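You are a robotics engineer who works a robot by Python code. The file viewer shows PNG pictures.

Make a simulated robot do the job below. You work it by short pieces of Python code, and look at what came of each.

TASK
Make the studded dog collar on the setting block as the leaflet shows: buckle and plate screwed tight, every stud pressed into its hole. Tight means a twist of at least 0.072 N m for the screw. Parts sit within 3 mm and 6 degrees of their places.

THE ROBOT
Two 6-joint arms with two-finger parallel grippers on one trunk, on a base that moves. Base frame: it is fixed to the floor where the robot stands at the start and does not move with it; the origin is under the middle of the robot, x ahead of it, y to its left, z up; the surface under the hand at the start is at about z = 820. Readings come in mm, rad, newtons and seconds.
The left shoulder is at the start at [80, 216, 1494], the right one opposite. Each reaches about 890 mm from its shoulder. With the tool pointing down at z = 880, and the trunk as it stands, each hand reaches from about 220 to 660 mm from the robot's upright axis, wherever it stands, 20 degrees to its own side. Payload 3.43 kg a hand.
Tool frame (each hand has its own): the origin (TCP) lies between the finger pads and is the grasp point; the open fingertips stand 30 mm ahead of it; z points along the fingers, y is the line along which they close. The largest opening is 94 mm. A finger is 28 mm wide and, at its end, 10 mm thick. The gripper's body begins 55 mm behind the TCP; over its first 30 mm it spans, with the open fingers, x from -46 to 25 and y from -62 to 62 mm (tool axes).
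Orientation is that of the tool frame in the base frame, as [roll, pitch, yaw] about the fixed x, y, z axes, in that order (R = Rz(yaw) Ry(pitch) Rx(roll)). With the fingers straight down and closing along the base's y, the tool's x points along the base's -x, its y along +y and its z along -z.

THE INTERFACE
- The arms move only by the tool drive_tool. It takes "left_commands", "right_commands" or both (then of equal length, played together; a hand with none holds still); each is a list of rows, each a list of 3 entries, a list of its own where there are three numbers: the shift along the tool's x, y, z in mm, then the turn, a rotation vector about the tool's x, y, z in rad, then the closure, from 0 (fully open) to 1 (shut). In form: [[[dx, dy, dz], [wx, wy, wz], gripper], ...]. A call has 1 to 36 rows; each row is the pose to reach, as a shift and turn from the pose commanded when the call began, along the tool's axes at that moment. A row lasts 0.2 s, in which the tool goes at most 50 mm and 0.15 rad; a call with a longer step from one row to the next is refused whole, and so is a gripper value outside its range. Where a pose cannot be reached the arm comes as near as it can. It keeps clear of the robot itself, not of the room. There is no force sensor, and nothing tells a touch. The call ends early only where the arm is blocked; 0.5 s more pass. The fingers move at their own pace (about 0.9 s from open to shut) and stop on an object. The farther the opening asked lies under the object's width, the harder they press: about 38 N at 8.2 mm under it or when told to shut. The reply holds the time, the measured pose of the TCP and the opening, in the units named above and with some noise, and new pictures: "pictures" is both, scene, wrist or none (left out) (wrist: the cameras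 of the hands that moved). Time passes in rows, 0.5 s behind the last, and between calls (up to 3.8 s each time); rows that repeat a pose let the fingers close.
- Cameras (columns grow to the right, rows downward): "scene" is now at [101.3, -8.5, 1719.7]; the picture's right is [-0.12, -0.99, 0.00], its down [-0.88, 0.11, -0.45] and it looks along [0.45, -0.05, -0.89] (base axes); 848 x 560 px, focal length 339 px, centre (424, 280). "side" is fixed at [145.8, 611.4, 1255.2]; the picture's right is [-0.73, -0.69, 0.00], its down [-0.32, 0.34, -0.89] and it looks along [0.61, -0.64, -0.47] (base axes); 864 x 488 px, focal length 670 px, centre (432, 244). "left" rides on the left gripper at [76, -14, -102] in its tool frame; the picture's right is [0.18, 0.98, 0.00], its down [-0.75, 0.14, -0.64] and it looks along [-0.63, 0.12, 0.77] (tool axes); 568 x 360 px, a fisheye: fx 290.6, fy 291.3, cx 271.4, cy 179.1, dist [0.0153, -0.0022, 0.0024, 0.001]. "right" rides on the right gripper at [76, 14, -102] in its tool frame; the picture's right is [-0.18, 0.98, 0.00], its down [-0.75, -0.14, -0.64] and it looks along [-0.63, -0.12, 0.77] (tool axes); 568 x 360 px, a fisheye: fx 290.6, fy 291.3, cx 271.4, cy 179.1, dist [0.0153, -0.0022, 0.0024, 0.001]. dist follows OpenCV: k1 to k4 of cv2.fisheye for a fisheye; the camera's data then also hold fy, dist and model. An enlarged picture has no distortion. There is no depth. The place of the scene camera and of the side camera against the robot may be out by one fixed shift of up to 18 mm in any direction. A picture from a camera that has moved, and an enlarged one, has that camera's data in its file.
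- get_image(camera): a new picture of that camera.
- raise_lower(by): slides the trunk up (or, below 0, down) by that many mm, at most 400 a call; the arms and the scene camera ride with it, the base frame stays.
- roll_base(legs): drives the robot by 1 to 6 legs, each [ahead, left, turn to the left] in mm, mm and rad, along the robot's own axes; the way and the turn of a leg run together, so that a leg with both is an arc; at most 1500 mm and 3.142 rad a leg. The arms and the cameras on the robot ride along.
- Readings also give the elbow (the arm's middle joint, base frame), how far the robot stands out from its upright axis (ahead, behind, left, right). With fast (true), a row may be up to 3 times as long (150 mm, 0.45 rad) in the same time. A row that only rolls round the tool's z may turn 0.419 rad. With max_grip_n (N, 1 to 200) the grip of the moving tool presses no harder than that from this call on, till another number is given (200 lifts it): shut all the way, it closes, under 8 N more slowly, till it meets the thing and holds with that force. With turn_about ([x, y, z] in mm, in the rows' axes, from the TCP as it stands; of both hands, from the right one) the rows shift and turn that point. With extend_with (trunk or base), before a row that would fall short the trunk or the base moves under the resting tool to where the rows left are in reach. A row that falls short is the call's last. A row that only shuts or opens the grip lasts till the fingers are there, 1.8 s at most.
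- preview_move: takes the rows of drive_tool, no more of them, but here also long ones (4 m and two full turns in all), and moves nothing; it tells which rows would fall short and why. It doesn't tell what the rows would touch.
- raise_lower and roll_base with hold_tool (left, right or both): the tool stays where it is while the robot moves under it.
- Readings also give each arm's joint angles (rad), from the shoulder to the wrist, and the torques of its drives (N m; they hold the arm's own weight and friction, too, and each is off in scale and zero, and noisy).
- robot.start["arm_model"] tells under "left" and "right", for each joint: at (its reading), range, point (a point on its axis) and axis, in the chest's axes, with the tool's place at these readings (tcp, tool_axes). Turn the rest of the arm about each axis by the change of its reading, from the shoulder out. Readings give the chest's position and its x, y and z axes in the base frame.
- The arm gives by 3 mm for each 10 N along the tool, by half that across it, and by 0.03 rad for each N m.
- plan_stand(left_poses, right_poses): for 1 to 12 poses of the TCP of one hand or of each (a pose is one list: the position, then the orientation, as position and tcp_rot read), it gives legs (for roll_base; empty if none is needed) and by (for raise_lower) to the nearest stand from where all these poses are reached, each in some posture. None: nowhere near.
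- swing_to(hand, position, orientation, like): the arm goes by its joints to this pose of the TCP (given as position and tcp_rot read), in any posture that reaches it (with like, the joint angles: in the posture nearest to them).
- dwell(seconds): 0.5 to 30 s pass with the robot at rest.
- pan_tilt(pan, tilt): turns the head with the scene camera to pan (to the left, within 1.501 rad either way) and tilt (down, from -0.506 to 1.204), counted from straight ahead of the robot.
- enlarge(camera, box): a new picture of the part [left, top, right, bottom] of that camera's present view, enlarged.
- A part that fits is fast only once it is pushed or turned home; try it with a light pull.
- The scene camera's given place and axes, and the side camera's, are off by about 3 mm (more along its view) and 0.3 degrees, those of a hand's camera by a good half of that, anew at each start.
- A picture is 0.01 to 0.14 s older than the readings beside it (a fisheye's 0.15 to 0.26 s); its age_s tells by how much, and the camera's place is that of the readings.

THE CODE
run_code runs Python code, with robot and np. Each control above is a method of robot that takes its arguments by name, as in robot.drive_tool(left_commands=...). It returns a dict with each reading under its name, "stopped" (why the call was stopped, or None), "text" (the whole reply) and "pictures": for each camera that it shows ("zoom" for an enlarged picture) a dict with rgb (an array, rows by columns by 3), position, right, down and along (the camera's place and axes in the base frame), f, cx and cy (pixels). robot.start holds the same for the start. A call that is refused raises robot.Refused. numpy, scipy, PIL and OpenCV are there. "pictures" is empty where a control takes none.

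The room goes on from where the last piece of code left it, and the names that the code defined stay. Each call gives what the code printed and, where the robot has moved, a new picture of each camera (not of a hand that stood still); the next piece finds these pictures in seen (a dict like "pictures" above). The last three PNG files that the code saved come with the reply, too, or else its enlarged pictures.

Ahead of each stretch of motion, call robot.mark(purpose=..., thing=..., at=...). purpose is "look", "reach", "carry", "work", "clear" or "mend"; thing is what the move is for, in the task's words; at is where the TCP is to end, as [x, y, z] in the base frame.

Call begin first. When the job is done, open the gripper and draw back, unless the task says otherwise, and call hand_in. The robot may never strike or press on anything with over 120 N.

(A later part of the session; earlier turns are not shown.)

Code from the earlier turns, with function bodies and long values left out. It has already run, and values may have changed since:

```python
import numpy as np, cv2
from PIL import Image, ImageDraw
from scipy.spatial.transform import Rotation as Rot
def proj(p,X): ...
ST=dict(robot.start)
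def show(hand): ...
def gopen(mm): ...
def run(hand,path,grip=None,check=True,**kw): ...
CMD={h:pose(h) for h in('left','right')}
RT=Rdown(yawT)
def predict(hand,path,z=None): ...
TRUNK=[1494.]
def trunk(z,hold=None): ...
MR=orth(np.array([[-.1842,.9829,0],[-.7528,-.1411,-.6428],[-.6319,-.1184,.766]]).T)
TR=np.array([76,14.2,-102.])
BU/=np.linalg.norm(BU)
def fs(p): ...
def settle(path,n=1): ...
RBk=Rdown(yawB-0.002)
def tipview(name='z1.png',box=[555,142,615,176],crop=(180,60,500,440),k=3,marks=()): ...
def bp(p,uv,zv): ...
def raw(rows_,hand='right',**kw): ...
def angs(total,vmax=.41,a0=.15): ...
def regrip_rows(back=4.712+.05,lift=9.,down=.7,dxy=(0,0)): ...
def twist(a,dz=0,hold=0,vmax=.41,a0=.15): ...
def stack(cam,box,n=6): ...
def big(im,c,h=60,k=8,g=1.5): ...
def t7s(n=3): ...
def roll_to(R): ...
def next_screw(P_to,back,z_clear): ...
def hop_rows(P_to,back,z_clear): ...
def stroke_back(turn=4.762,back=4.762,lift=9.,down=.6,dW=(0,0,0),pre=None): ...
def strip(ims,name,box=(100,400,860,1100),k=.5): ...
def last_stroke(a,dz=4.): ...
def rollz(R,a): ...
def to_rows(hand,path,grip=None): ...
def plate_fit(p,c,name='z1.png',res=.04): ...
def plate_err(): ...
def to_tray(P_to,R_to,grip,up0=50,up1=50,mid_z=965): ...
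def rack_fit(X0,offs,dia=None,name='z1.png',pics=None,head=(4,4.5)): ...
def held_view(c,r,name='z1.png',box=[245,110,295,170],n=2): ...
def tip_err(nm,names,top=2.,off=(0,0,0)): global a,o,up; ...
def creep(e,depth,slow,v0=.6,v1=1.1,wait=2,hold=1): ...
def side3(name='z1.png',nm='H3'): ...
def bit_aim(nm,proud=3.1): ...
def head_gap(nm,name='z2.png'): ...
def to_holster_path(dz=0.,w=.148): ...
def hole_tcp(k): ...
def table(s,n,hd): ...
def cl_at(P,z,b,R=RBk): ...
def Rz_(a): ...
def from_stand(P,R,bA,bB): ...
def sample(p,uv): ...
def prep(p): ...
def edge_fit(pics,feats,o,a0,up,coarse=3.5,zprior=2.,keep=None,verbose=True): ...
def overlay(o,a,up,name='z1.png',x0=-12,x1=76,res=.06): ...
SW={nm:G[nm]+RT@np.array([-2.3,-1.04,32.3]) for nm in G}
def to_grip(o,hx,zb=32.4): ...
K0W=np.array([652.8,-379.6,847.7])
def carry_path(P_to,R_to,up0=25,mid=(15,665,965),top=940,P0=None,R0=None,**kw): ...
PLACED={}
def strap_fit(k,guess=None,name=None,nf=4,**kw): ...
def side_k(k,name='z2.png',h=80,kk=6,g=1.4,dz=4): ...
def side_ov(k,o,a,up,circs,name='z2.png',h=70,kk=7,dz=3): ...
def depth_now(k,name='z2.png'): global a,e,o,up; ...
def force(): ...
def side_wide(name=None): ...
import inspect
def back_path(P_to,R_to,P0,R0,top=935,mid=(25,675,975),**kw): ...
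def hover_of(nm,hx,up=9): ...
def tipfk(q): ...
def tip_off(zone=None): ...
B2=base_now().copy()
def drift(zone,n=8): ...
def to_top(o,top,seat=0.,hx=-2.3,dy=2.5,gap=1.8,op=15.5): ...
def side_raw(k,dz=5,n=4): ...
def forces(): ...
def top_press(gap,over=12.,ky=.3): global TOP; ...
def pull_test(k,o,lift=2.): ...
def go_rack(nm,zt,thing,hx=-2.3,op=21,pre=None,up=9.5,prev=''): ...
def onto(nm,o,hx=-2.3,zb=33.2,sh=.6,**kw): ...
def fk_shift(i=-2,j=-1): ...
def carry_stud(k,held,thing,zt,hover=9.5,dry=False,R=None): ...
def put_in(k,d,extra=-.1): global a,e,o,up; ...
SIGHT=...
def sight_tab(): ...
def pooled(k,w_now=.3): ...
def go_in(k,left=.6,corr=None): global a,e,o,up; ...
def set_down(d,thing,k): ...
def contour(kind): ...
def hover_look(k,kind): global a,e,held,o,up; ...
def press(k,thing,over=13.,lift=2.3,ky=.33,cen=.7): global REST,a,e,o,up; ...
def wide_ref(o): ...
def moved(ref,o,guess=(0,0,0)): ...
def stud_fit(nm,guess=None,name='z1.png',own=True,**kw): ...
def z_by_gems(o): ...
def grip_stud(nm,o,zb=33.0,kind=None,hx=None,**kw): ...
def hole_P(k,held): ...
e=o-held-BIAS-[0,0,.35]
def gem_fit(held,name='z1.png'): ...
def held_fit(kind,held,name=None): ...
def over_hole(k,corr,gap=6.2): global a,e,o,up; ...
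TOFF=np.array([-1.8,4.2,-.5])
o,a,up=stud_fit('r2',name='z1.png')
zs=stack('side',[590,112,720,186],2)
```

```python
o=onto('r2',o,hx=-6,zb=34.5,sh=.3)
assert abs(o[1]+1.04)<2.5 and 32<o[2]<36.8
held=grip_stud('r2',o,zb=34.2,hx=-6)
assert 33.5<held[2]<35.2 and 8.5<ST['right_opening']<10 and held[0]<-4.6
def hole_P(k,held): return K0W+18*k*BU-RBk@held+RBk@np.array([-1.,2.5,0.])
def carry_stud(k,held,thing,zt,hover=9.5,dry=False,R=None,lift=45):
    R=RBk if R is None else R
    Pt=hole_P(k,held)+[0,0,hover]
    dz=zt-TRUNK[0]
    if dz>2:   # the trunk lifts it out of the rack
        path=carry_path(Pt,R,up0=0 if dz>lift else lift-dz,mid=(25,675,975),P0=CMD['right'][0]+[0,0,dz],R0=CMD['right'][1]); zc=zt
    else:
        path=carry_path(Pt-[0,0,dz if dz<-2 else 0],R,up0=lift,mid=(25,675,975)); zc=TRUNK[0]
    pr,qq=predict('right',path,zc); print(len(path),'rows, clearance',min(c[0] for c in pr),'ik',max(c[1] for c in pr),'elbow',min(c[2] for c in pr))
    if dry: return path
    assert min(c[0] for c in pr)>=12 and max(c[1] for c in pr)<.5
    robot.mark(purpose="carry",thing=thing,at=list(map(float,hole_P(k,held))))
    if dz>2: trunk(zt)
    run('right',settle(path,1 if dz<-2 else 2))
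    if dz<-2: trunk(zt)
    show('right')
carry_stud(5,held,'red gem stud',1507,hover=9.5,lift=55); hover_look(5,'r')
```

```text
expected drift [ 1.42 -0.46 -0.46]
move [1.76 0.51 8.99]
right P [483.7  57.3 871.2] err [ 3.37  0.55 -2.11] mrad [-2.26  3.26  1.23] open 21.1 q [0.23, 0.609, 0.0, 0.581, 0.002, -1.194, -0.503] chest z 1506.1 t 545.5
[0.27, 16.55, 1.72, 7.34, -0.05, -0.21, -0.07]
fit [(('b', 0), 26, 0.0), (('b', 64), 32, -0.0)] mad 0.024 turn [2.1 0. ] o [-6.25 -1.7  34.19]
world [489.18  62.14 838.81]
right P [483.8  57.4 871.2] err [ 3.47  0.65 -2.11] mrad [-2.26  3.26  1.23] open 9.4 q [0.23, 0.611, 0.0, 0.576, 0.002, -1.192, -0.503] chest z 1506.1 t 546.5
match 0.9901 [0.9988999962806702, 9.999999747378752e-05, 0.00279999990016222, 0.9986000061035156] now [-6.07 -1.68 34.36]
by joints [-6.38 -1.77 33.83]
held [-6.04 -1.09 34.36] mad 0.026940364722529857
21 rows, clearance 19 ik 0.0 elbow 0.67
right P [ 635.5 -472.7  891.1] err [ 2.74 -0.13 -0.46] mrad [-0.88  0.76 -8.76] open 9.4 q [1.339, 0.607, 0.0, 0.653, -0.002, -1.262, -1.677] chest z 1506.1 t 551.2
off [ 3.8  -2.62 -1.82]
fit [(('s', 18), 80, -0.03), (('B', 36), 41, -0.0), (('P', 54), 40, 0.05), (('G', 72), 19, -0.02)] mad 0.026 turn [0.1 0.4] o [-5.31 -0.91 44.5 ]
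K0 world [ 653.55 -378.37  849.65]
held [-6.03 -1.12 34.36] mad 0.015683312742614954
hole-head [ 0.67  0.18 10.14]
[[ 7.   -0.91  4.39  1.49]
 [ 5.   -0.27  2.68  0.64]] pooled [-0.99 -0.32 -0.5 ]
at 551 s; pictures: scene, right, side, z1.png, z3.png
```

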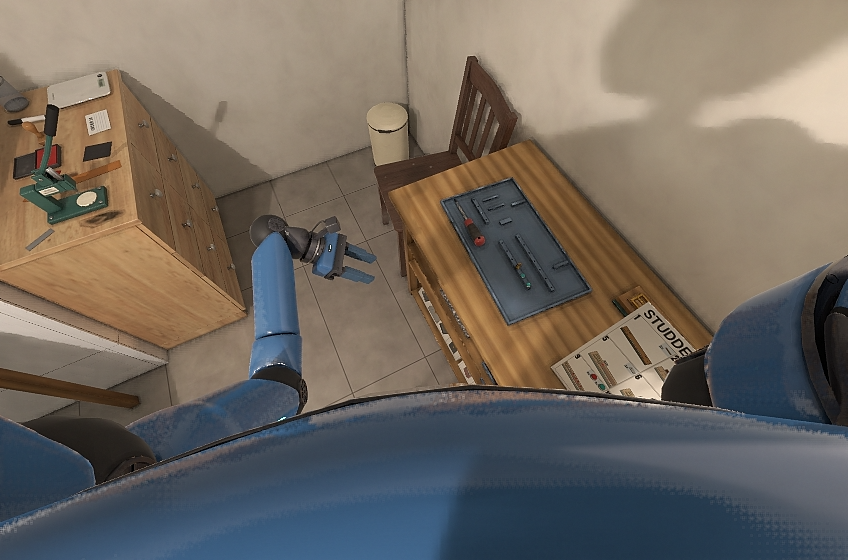

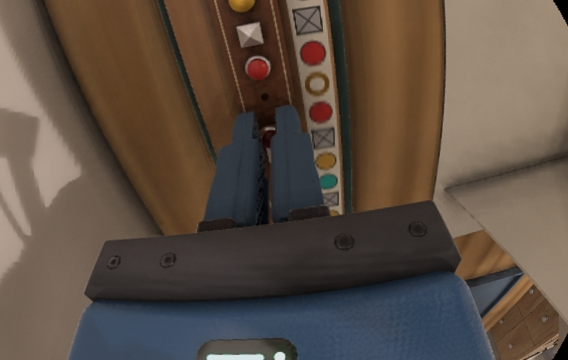

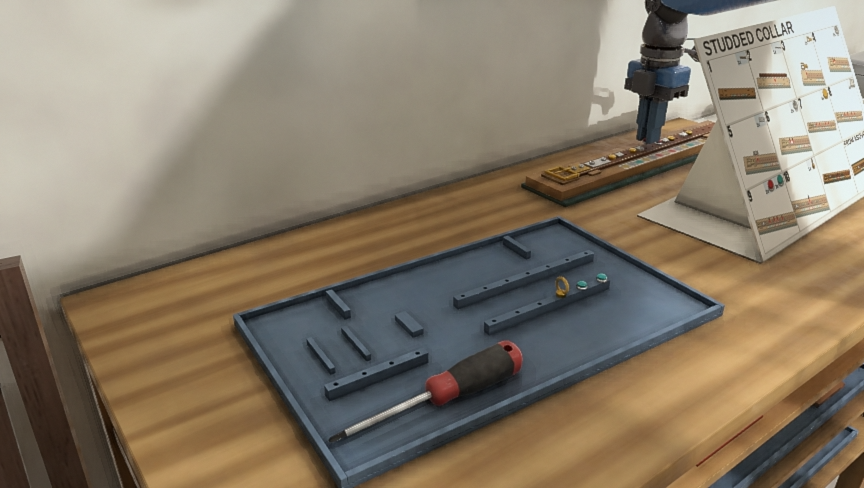

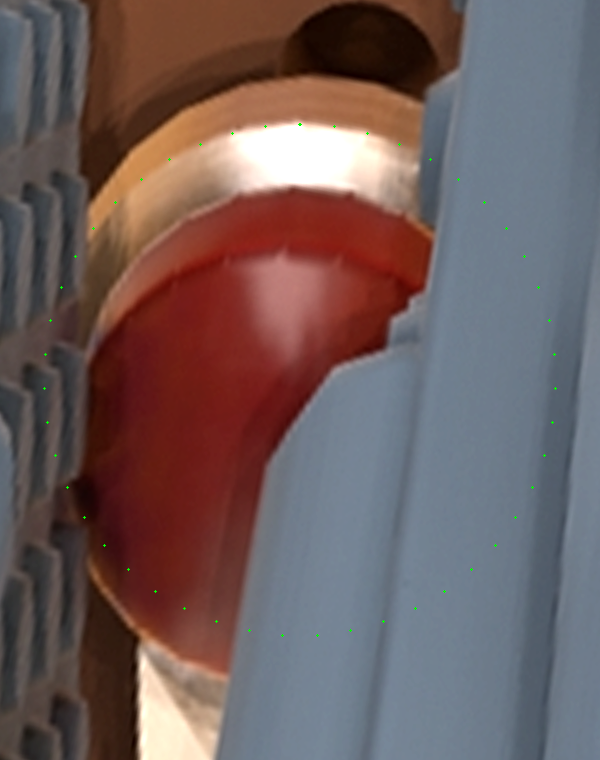

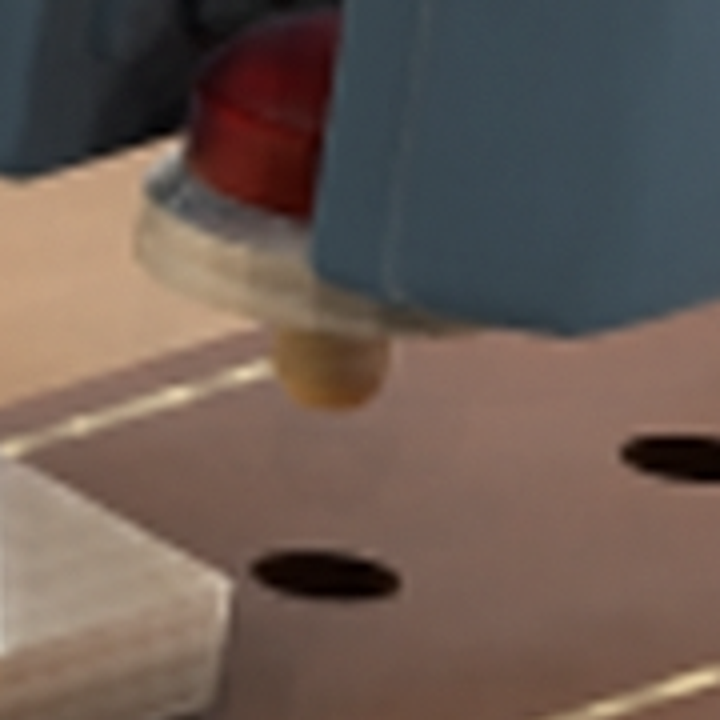

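```python
go_in(5,left=.7,corr=np.array([-.25,.2,0]))
```

```text
aim [ 0.42  0.38 10.14]
right P [ 634.7 -473.9  883.9] err [ 2.39 -0.99  1.77] mrad [-2.25 -1.22  0.24] open 9.4 q [1.34, 0.635, 0.0, 0.572, -0.002, -1.208, -1.688] chest z 1506.1 t 553.1
off [ 3.95 -3.41 -2.78] Fz 1 Fy 0 Fx 0
K0 world [ 653.33 -379.37  847.43]
hole-head [-0.26  0.07  1.57]
at 553 s; pictures: scene, right, side, z3.png
```

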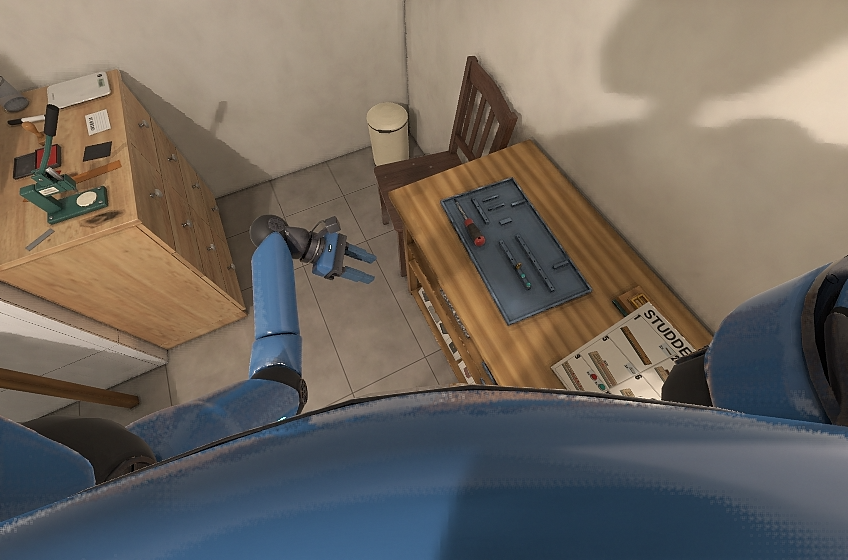

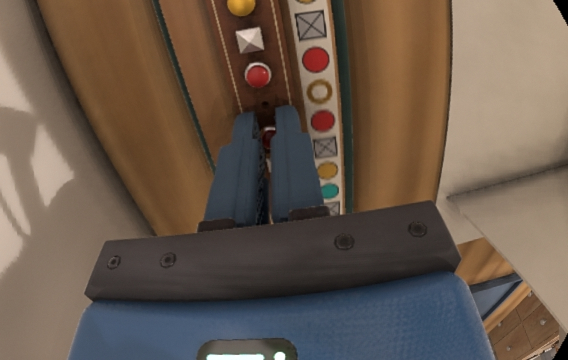

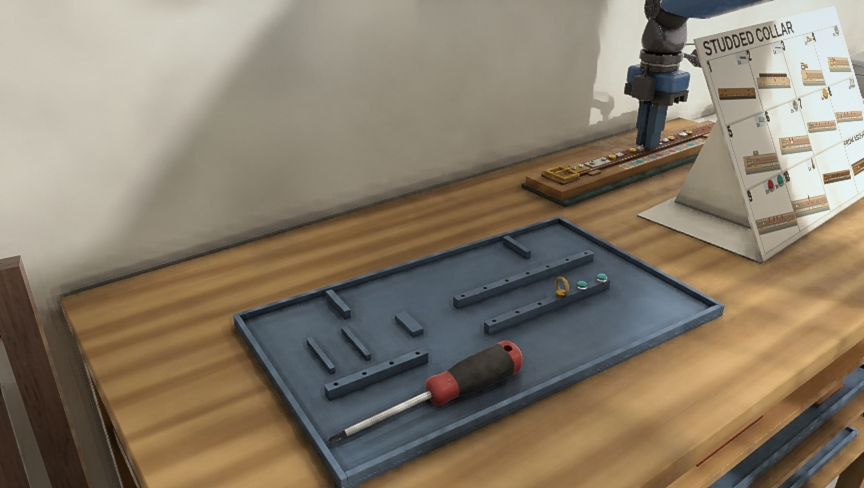

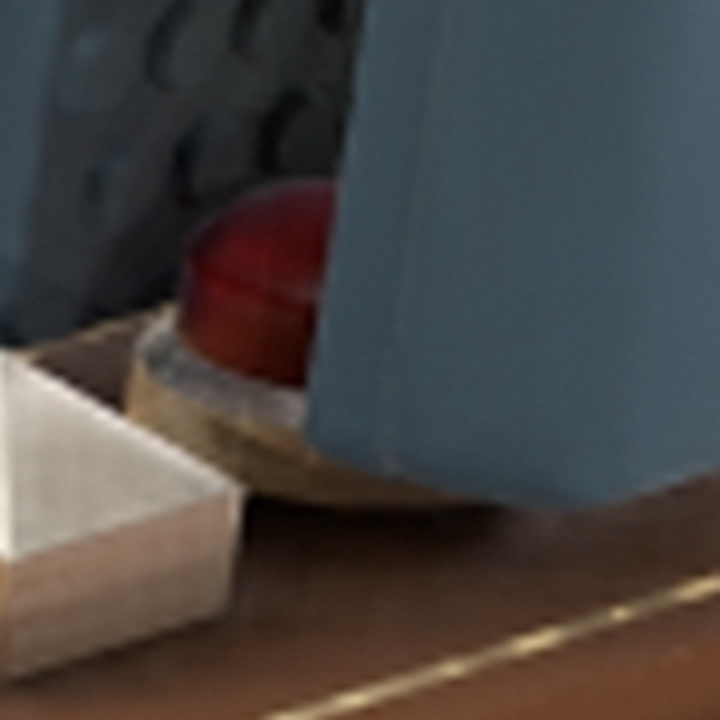

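```python
SIGHT.append((5,tuple(CMD['right'][0]),tuple(o)))
e[2]-=.3
press(5,'red gem stud',ky=.32,lift=2.2)
```

```text
right P [ 633.9 -473.2  881.3] err [ 5.7  -1.21 13.44] mrad [-1.67 -9.45  2.24] open 9.4 q [1.342, 0.674, 0.0, 0.482, 0.002, -1.148, -1.693] chest z 1506.2 t 554.2
press Fz 27 Fy 2 Fx -1
K0 world [ 653.03 -380.2   847.94]
pressed: strap in hand [-6.09 -1.1  34.8 ]
right P [ 635.1 -473.4  883.8] err [ 2.81 -0.68  0.75] mrad [-3.83  1.28  1.23] open 9.4 q [1.339, 0.634, 0.0, 0.576, -0.003, -1.21, -1.688] chest z 1504.9 t 555.4
pull 2.2 Fz -1 Fy 0 Fx -0 off [ 3.88 -3.9  -2.46]
K0 world [ 654.07 -378.61  849.93]
pulled: strap in hand [-6.17 -1.09 34.87]
at 555 s; pictures: scene, side, z3.png
```

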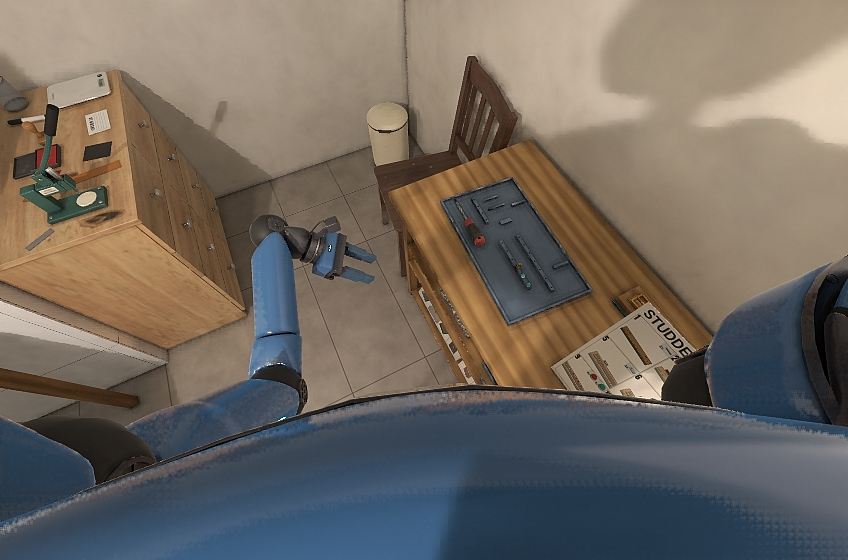

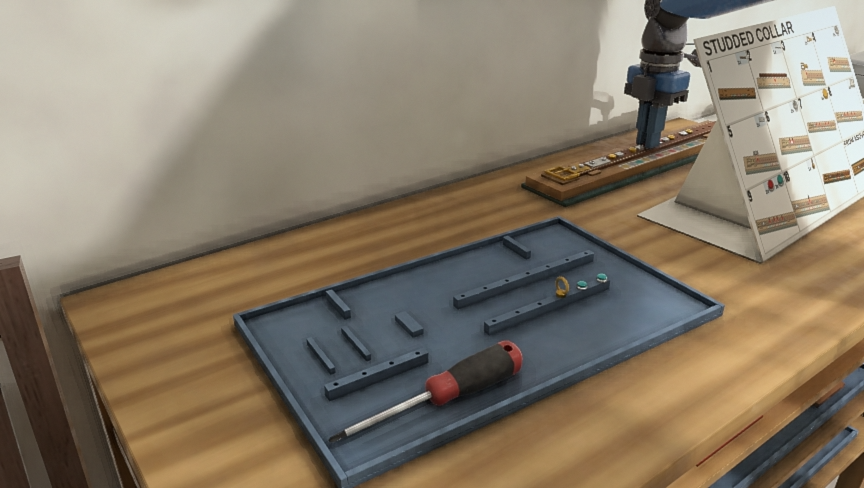

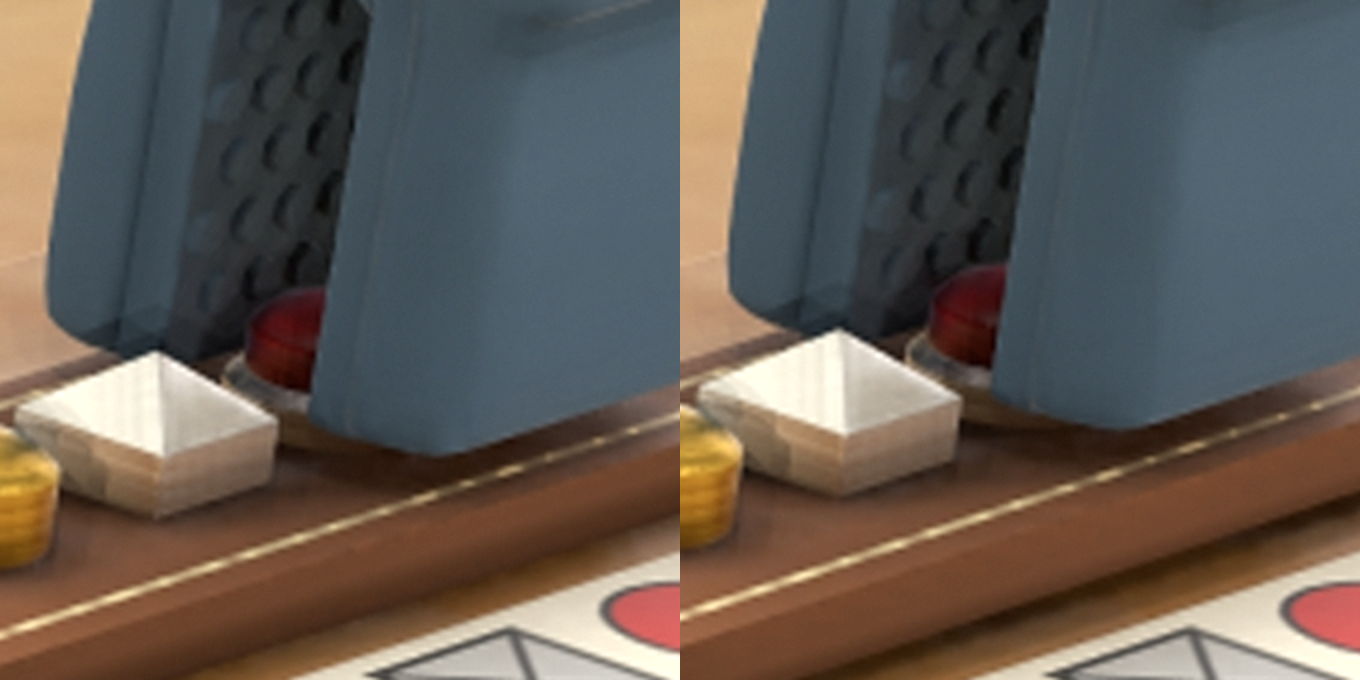

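```python
PLACED['K5']='B'
MR0=MR.copy(); TR0=np.array(TR,float).copy(); M=np.eye(3)
def Ry_(deg): return Rot.from_rotvec([0,np.radians(deg),0]).as_matrix()
def lean(deg):
    """from now on pictures and short moves are in the level frame of a hand that leans by deg"""
    global M,MR,TR
    M=Ry_(deg); MR=M@MR0; TR=M@TR0
def rel(hand,d,w=(0,0,0)):
    P,R=CMD[hand]; return P+R@(M.T if hand=='right' else np.eye(3))@np.array(d,float),R@Rot.from_rotvec(w).as_matrix()
def gem_tgt(deg): return Ry_(deg)@[-6.05 if deg>0 else 1.55,-1.04,31.85]+[0,0,2.85]
for k,deg,nm in((10,10,'t1'),(2,-10,'t2')):
    t=gem_tgt(deg); print(k,t)
    for z in(1509,1502,1495):
        print(z,cl_at(hole_P(k,t),z,B2,RBk@Ry_(deg))[:3],cl_at(hole_P(k,t)+RBk@[0,4,13],z,B2,RBk@Ry_(deg))[:3],'rack',cl_at(SW[nm]-RT@t,z,B2,RT@Ry_(deg)))
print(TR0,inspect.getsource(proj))
```

```text
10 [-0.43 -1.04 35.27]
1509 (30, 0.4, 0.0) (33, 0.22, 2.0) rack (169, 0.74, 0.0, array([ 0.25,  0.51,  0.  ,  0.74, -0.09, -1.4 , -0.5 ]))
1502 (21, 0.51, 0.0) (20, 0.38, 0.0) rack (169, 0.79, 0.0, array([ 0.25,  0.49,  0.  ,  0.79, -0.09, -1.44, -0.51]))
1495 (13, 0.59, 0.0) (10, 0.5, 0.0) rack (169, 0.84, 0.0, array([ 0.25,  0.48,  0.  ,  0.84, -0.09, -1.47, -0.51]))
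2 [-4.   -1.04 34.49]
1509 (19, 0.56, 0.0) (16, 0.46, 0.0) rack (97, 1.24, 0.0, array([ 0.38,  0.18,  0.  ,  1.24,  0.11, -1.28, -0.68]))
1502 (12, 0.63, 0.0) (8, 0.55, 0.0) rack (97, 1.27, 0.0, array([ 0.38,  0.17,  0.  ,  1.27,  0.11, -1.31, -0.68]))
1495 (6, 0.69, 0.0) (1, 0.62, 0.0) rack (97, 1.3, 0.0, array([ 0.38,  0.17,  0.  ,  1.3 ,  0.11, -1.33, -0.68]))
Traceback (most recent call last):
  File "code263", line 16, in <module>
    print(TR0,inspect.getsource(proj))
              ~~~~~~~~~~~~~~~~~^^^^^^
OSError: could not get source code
at 555 s; pictures: none, as the robot has not moved
```

```python
def press(k,thing,over=13.,lift=2.2,ky=.33,cen=.7):
    global o,a,up,e,REST
    P,R=CMD['right']; L=R@M.T; REST=(P+L@[cen*e[0],cen*e[1],max(e[2],0)],R); z_seat=o[2]-max(e[2],0)
    robot.mark(purpose="work",thing=thing,at=list(map(float,REST[0])))
    path=[(REST[0]+L@[0,ky*z,z],R) for z in(over*.2,over*.55,over*.88,over)]
    run('right',path); show('right'); print('press',forces())
    o,a,up=strap_fit(k,guess=o-[0,0,.7+max(e[2]-.5,0)],coarse=1.5,zprior=4,verbose=False); print('pressed: strap in hand',o)
    z1,c1=side_raw(k,n=2); s1=np.array(big(z1['rgb'],c1,170,2)); pull=lift-np.clip(z_seat-o[2]+.15,0,1.6)
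    path=[(REST[0]+L@[0,ky*max(z,0),z],R) for z in(over*.6,over*.22,-pull+.9,-pull)]
    run('right',settle(path,2)); show('right'); print('pull',round(pull,1),forces())
    o,a,up=strap_fit(k,guess=o+[0,0,0.5],coarse=1.5,zprior=4,verbose=False); print('pulled: strap in hand',o)
    z2,c2=side_raw(k,n=2); Image.fromarray(np.hstack([s1,big(z2['rgb'],c2,170,2)])).save('z3.png')
def go_rack2(nm,zt,thing,deg,tgt,op=21,pre=None,up=9.5,prev=''):
    P0,R0=CMD['right'] if pre is None else pre[-1][0]
    dz=TRUNK[0]-zt; Pg=SW[nm]-RT@tgt+RT@TOFF; Ph=Pg+[0,0,up]
    path=back_path(Ph+[0,0,dz if dz>2 else 0],RT@Ry_(deg),P0,R0)
    pr,qq=predict('right',path); print(len(path),'rows, clearance',min(c[0] for c in pr),'ik',max(c[1] for c in pr),'elbow',min(c[2] for c in pr))
    assert dz>=-2 and min(c[0] for c in pr)>=12 and max(c[1] for c in pr)<.5
    if pre:
        robot.mark(purpose="clear",thing=prev,at=list(map(float,P0+[0,0,50])))
        run('right',[p for p,g in pre],[g for p,g in pre])
    robot.mark(purpose="reach",thing=thing,at=list(map(float,Pg)))
    run('right',path if dz>2 else settle(path,2),gopen(op)); lean(deg)
    if dz>2: trunk(zt)
    show('right')
p1=rel('right',[0,0,1.3]); TOFF=np.array([-.5,4.2,0.])
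go_rack2('t1',1500,'teal gem stud',10,gem_tgt(10),up=9.5,pre=[(p1,1.),(p1,gopen(18))],prev='red gem stud')
o,a,up=stud_fit('t1',name='z1.png')
def side_rack(nm,name='z2.png'):
    c=proj(fs(seen['side']),SW[nm]); zs=stack('side',[int(c[0])-30,int(c[1])-24,int(c[0])+30,int(c[1])+10],3); Image.fromarray(np.clip(zs['rgb']*1.6,0,255).astype(np.uint8)).save(name)
side_rack('t1')
```

```text
20 rows, clearance 18 ik 0.0 elbow 0.67
trunk 1500.0 t 561.4
right P [470.8  -0.5 881.3] err [ 3.99 -0.46 -1.47] mrad [-1.81 -1.15  1.51] open 21.2 q [0.253, 0.473, 0.0, 0.86, -0.089, -1.485, -0.51] chest z 1499.6 t 561.4
fit [(('b', 0), 28, -0.01), (('b', 32), 64, -0.0)] mad 0.026 turn [2.9 0. ] o [-1.56 -1.16 45.19]
world [471.95   1.53 837.11]
at 561 s; pictures: scene, right, left, side, z1.png, z2.png
```

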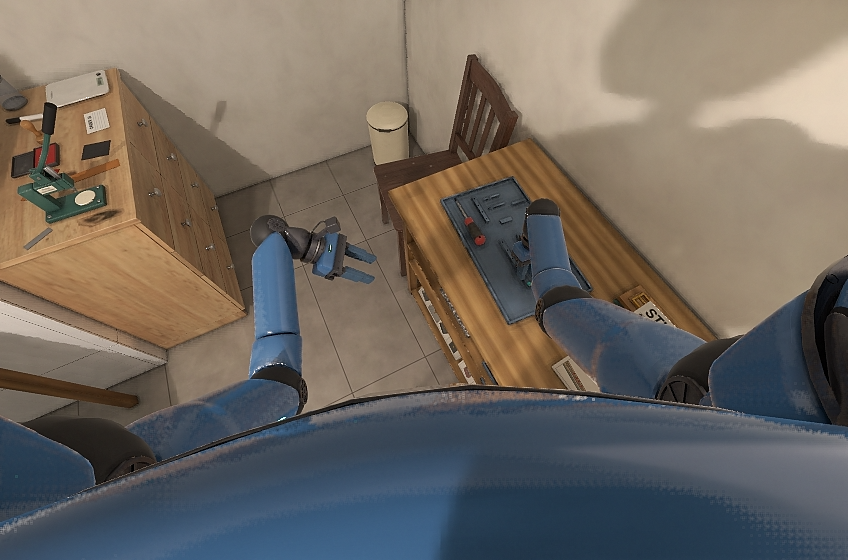

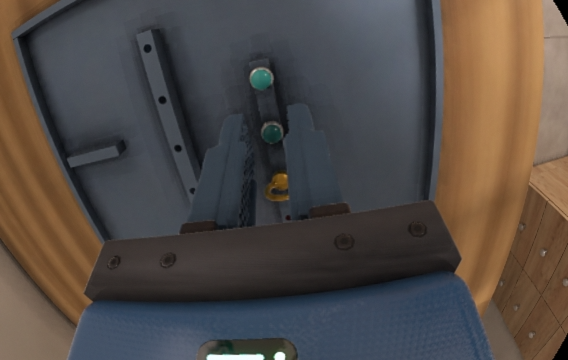

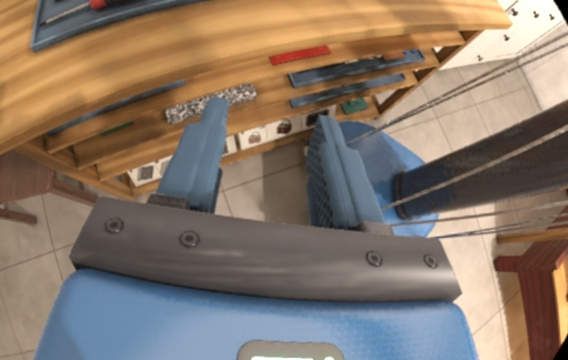

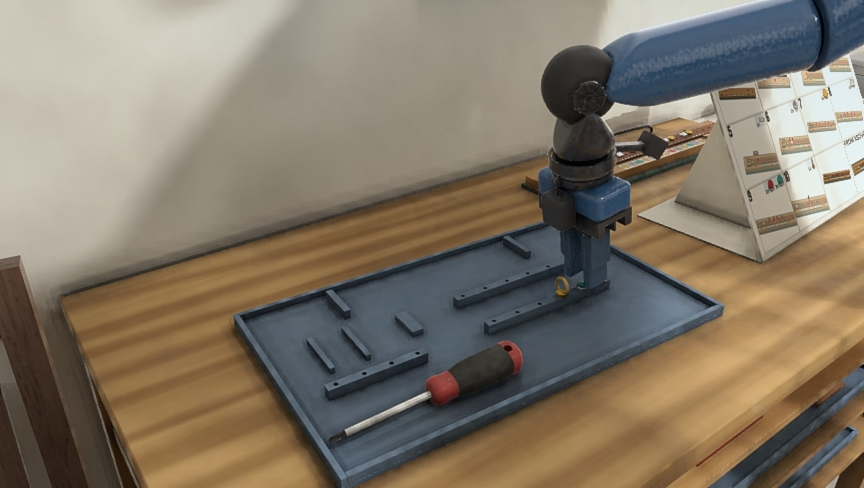

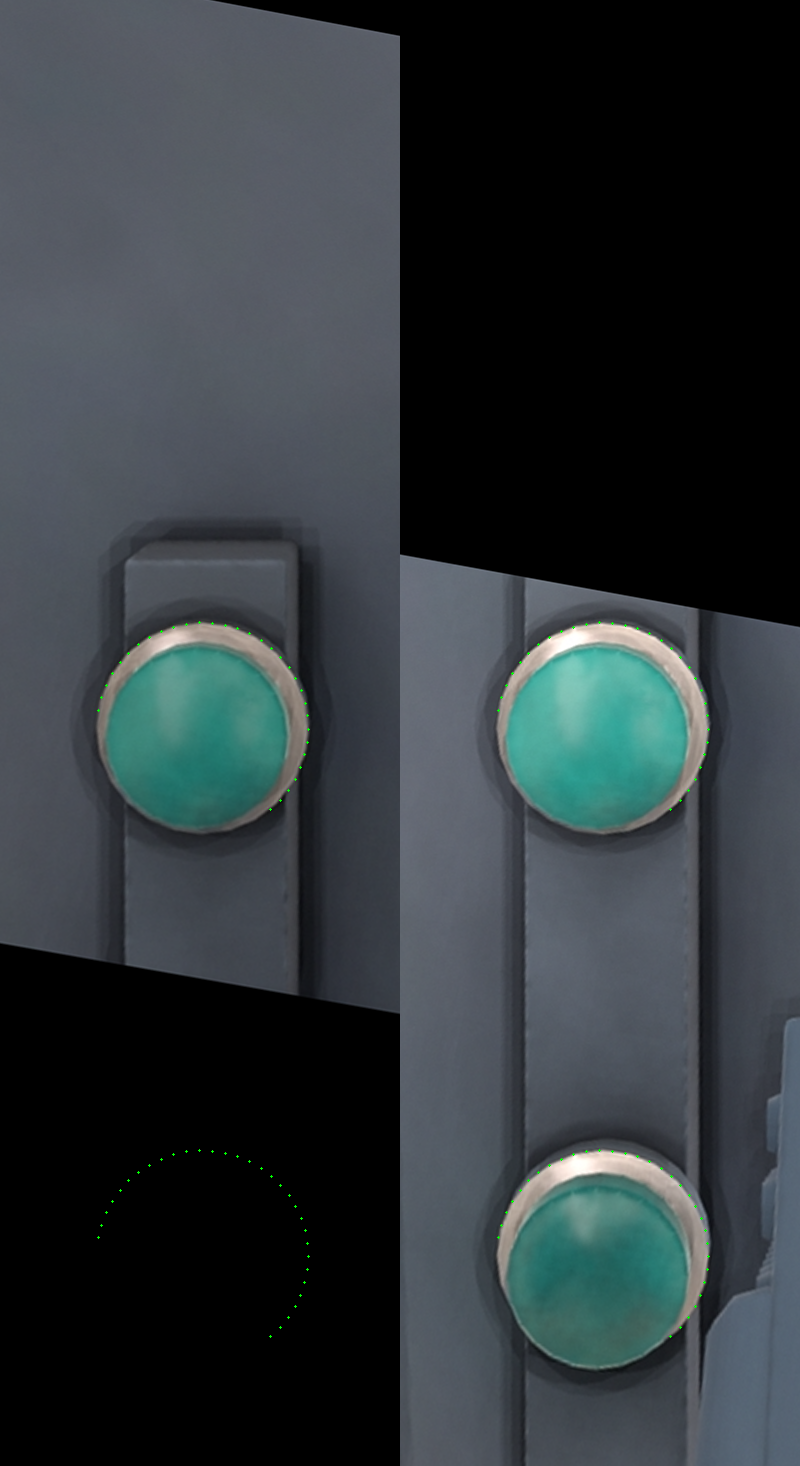

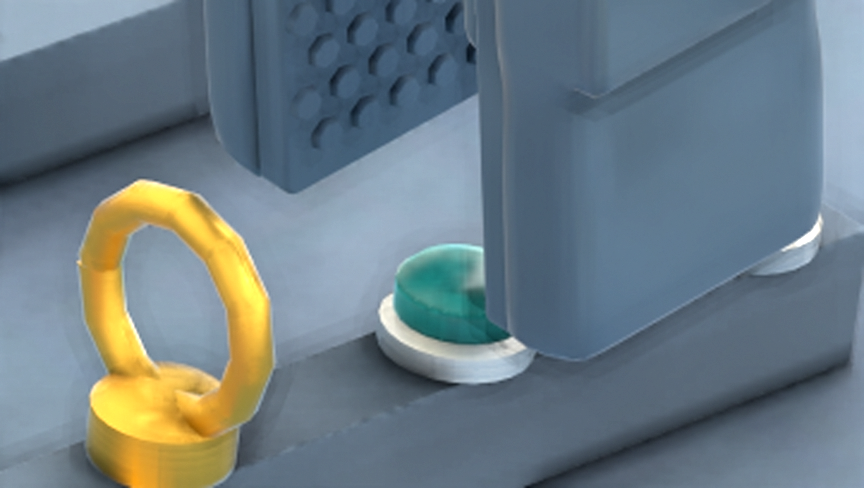

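```python
tg=gem_tgt(10)
o=onto('t1',o,hx=tg[0],zb=tg[2]+.2,sh=0)
assert abs(o[1]+1.04)<2.5 and 33.5<o[2]<37.5
held=grip_stud('t1',o,zb=tg[2]-.1,hx=tg[0]); side_rack('t1')
```

```text
expected drift [-0.26 -0.8  -1.33]
move [-1.13 -0.12  9.72]
right P [468.8   0.5 872.7] err [ 1.59 -0.52 -0.34] mrad [-1.81 -1.15  1.51] open 21.2 q [0.25, 0.489, 0.0, 0.801, -0.089, -1.442, -0.504] chest z 1500.4 t 562.4
[0.43, 14.84, 1.53, 7.5, -0.16, -0.43, -0.09]
fit [(('b', 0), 29, 0.0), (('b', 32), 64, -0.0)] mad 0.025 turn [2.4 0. ] o [-0.92 -2.01 34.57]
world [470.57   0.32 838.3 ]
right P [470.3  -0.4 870.7] err [ 2.43 -1.66 -2.88] mrad [-1.81 -1.15  1.51] open 9.4 q [0.253, 0.49, 0.0, 0.799, -0.089, -1.443, -0.506] chest z 1500.4 t 563.3
match 0.9506 [1.003000020980835, 0.008100000210106373, 9.999999747378752e-05, 1.0006999969482422] now [-0.96 -0.66 34.84]
by joints [-1.9  -0.98 34.38]
held [-0.93 -1.07 34.84] mad 0.02039496328464617
at 563 s; pictures: scene, right, side, z1.png, z2.png
```

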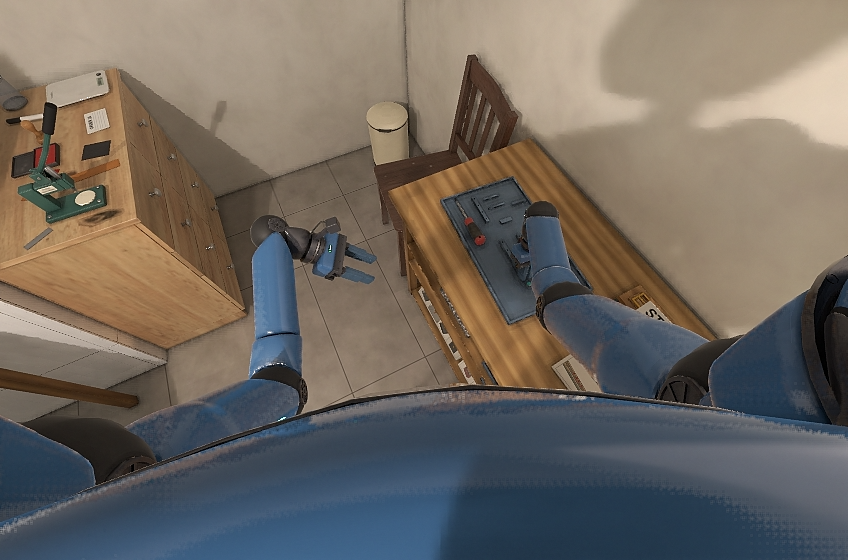

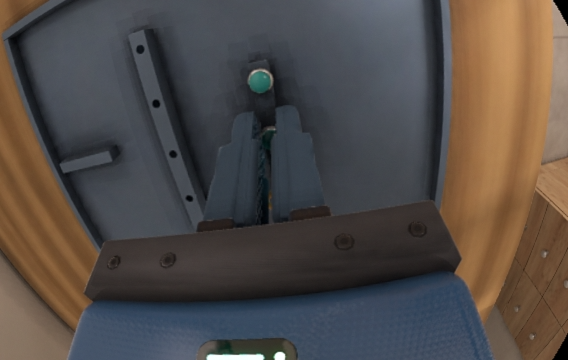

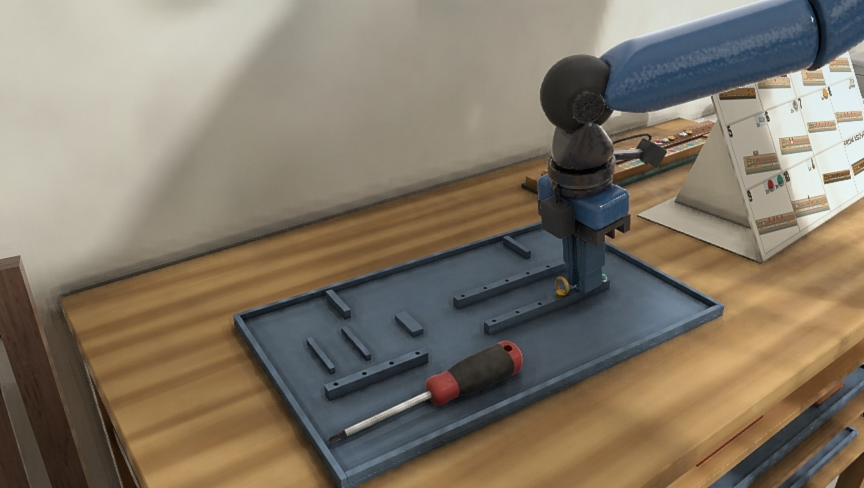

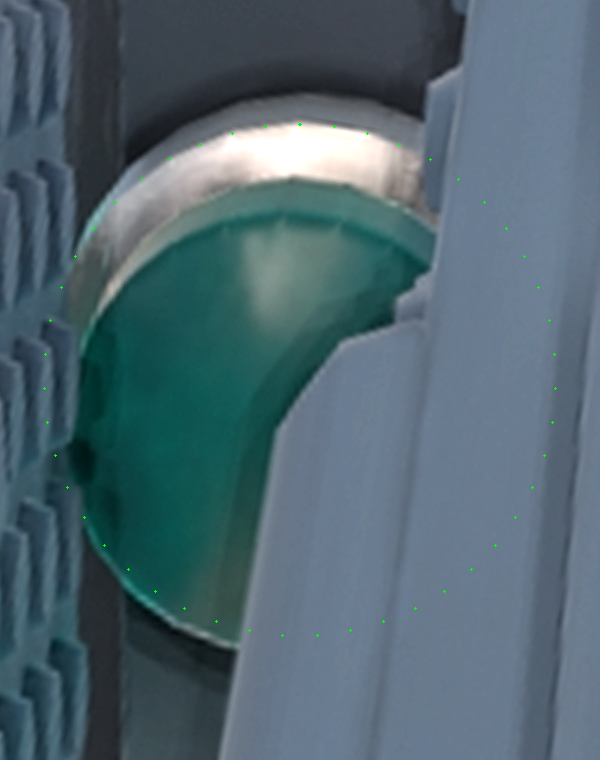

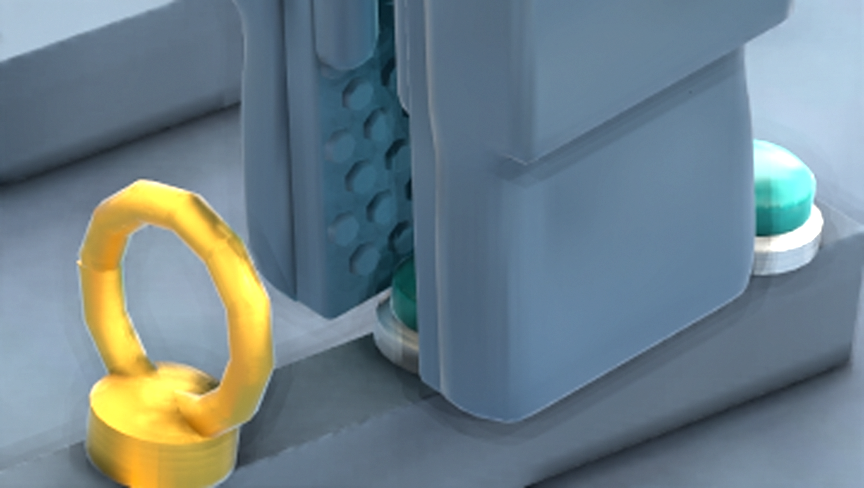

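```python
def hole_P(k,held): return K0W+18*k*BU-RBk@held+RBk@np.array([-.7,3.,.4])
carry_stud(10,held,'teal gem stud',1500,hover=10,R=RBk@M,lift=55); hover_look(10,'t')
```

```text
22 rows, clearance 18 ik 0.0 elbow 0.63
right P [ 620.8 -557.1  892.4] err [ 3.28 -0.72  0.26] mrad [-4.22 -3.83 -5.96] open 9.4 q [1.431, 0.644, 0.0, 0.597, -0.187, -1.208, -1.709] chest z 1500.4 t 568.2
off [ 4.45 -2.9  -0.22]
fit [(('P', 18), 60, 0.05), (('G', 36), 65, -0.02), (('a', 62), 40, -0.03)] mad 0.026 turn [-1.5 -0.4] o [-0.29 -1.66 45.43]
K0 world [ 652.99 -379.86  849.32]
held [-0.94 -1.1  34.84] mad 0.023973324977336112
hole-head [ 0.6  -0.59 10.59]
[[ 5.   -0.78  2.95  1.5 ]
 [10.   -0.07  2.41  0.99]] pooled [-1.23 -0.12 -0.62]
at 568 s; pictures: scene, right, side, z1.png, z3.png
```

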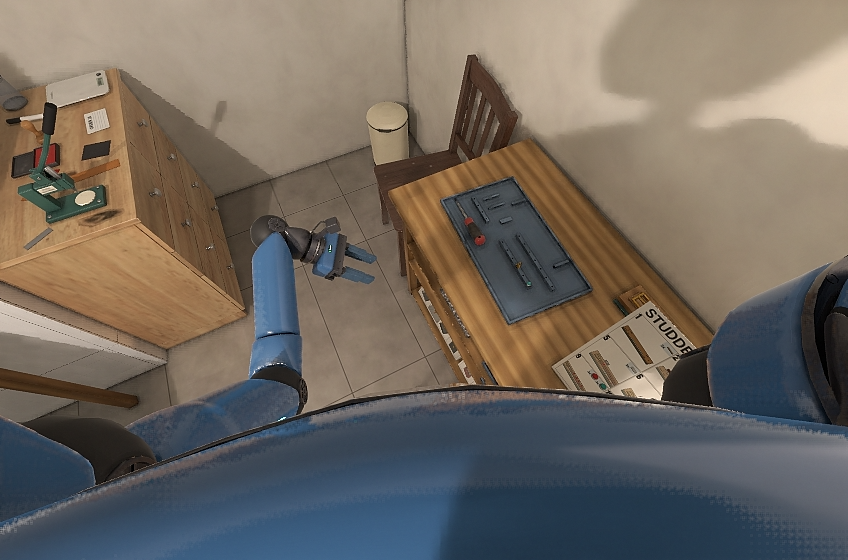

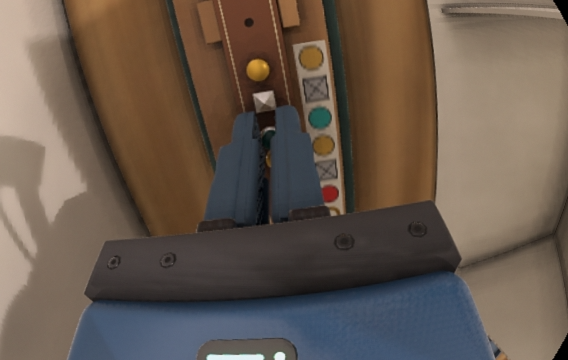

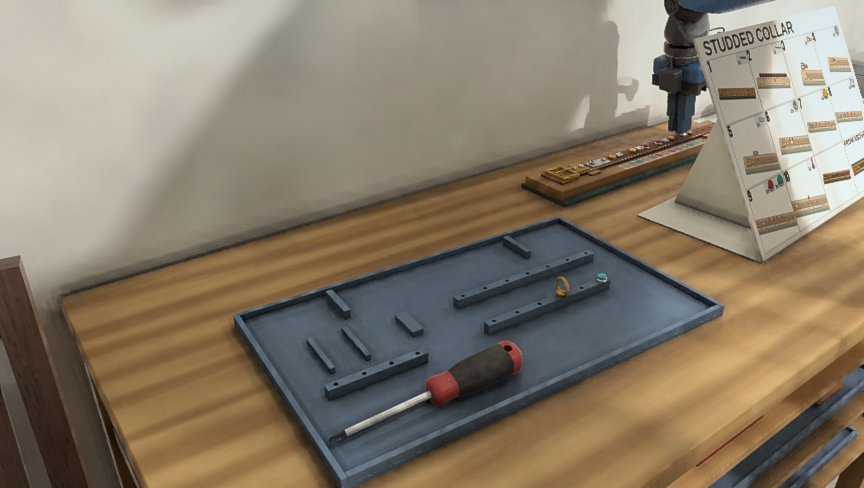

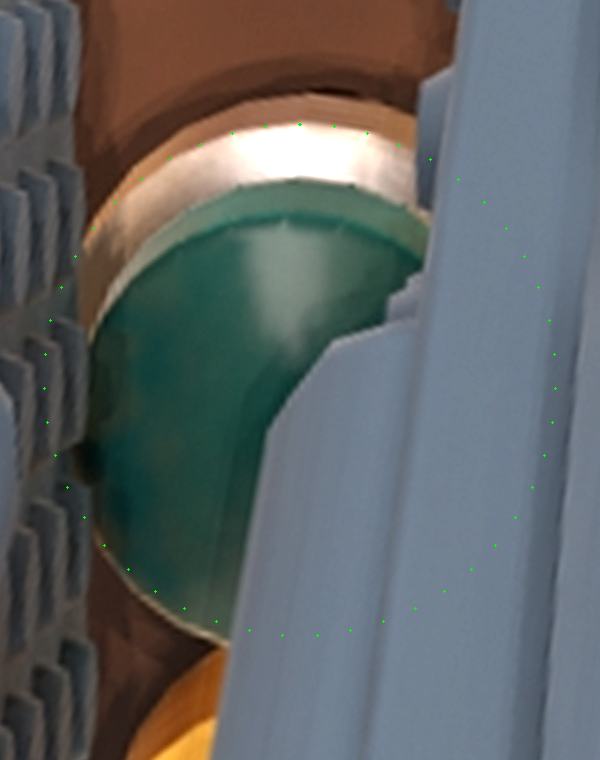

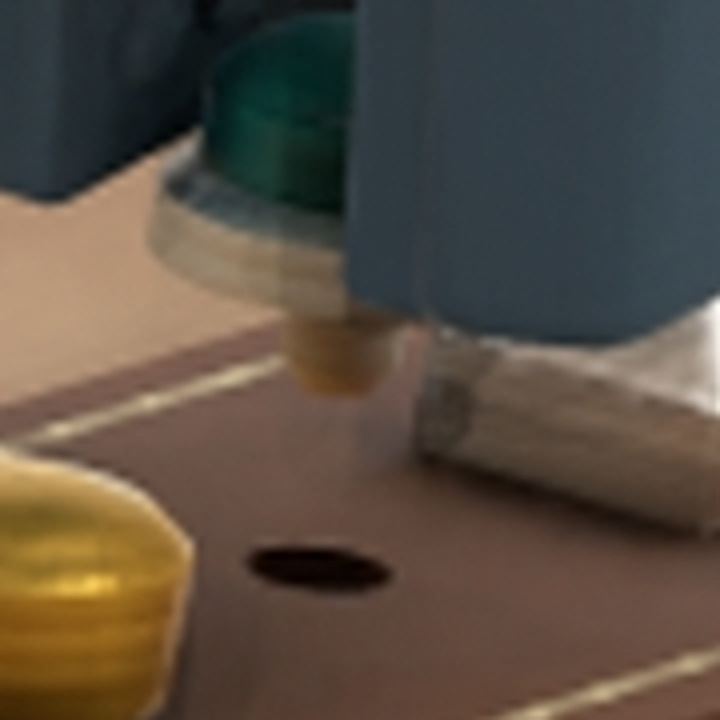

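```python
go_in(10,left=.8,corr=np.array([-.4,.35,0]))
```

```text
aim [ 0.2  -0.24 10.59]
right P [ 619.  -558.5  883.1] err [ 1.29 -1.89  0.76] mrad [-4.22 -3.83 -5.96] open 9.4 q [1.433, 0.677, 0.0, 0.499, -0.19, -1.145, -1.698] chest z 1500.4 t 570.1
off [ 4.56 -1.37  0.23] Fz -1 Fy -0 Fx -1
K0 world [ 652.56 -380.47  846.86]
hole-head [-0.55 -0.38  1.32]
at 570 s; pictures: scene, right, side, z3.png
```

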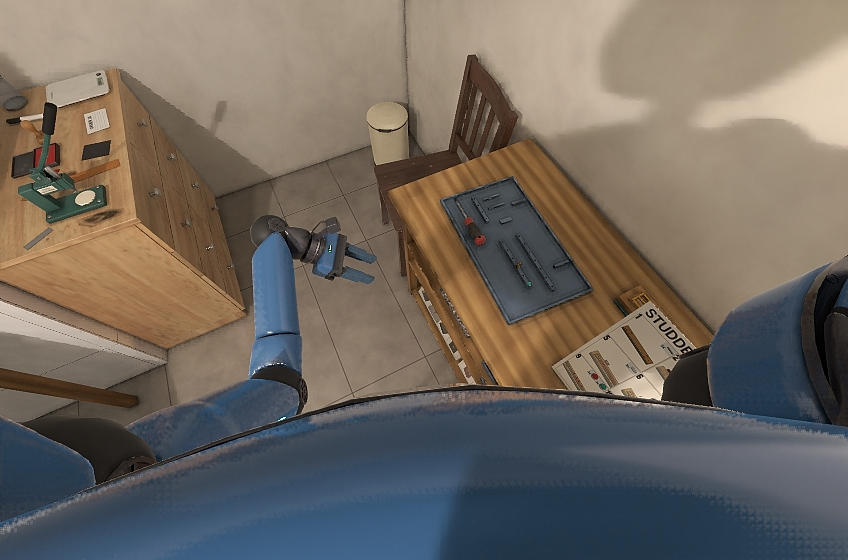

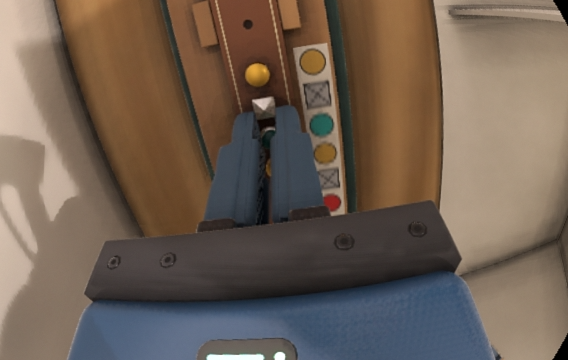

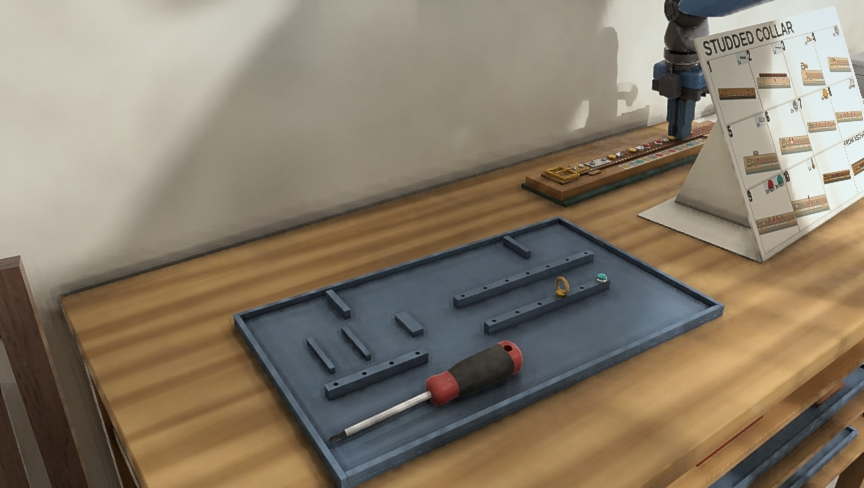

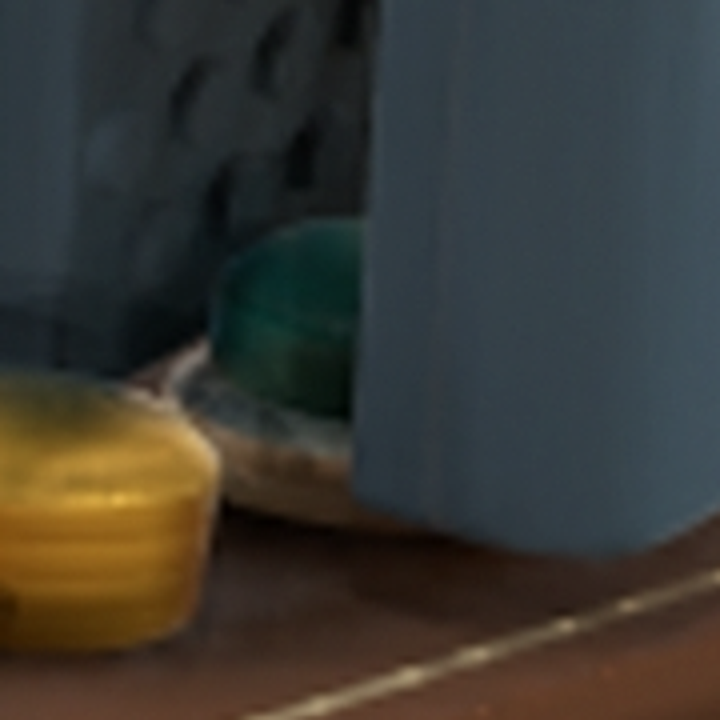

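```python
SIGHT.append((10,tuple(CMD['right'][0]),tuple(o)))
e[2]-=.3
press(10,'teal gem stud',ky=.33,lift=2.1)
```

```text
right P [ 618.9 -557.9  882.1] err [ 5.08 -2.37 13.78] mrad [-10.38  -9.7   -6.7 ] open 9.4 q [1.431, 0.745, 0.0, 0.349, -0.202, -1.059, -1.676] chest z 1500.1 t 571.3
press Fz 29 Fy 4 Fx 4
K0 world [ 652.85 -380.47  847.39]
pressed: strap in hand [-1.16 -1.03 35.6 ]
right P [ 619.3 -558.1  882.5] err [ 1.26 -1.81 -0.92] mrad [-4.85 -1.71 -6.31] open 9.4 q [1.431, 0.675, 0.0, 0.506, -0.192, -1.147, -1.698] chest z 1499.2 t 572.6
pull 2.1 Fz -2 Fy -1 Fx -0
K0 world [ 652.82 -379.47  849.07]
pulled: strap in hand [-1.17 -1.04 35.56]
at 573 s; pictures: scene, side, z3.png
```

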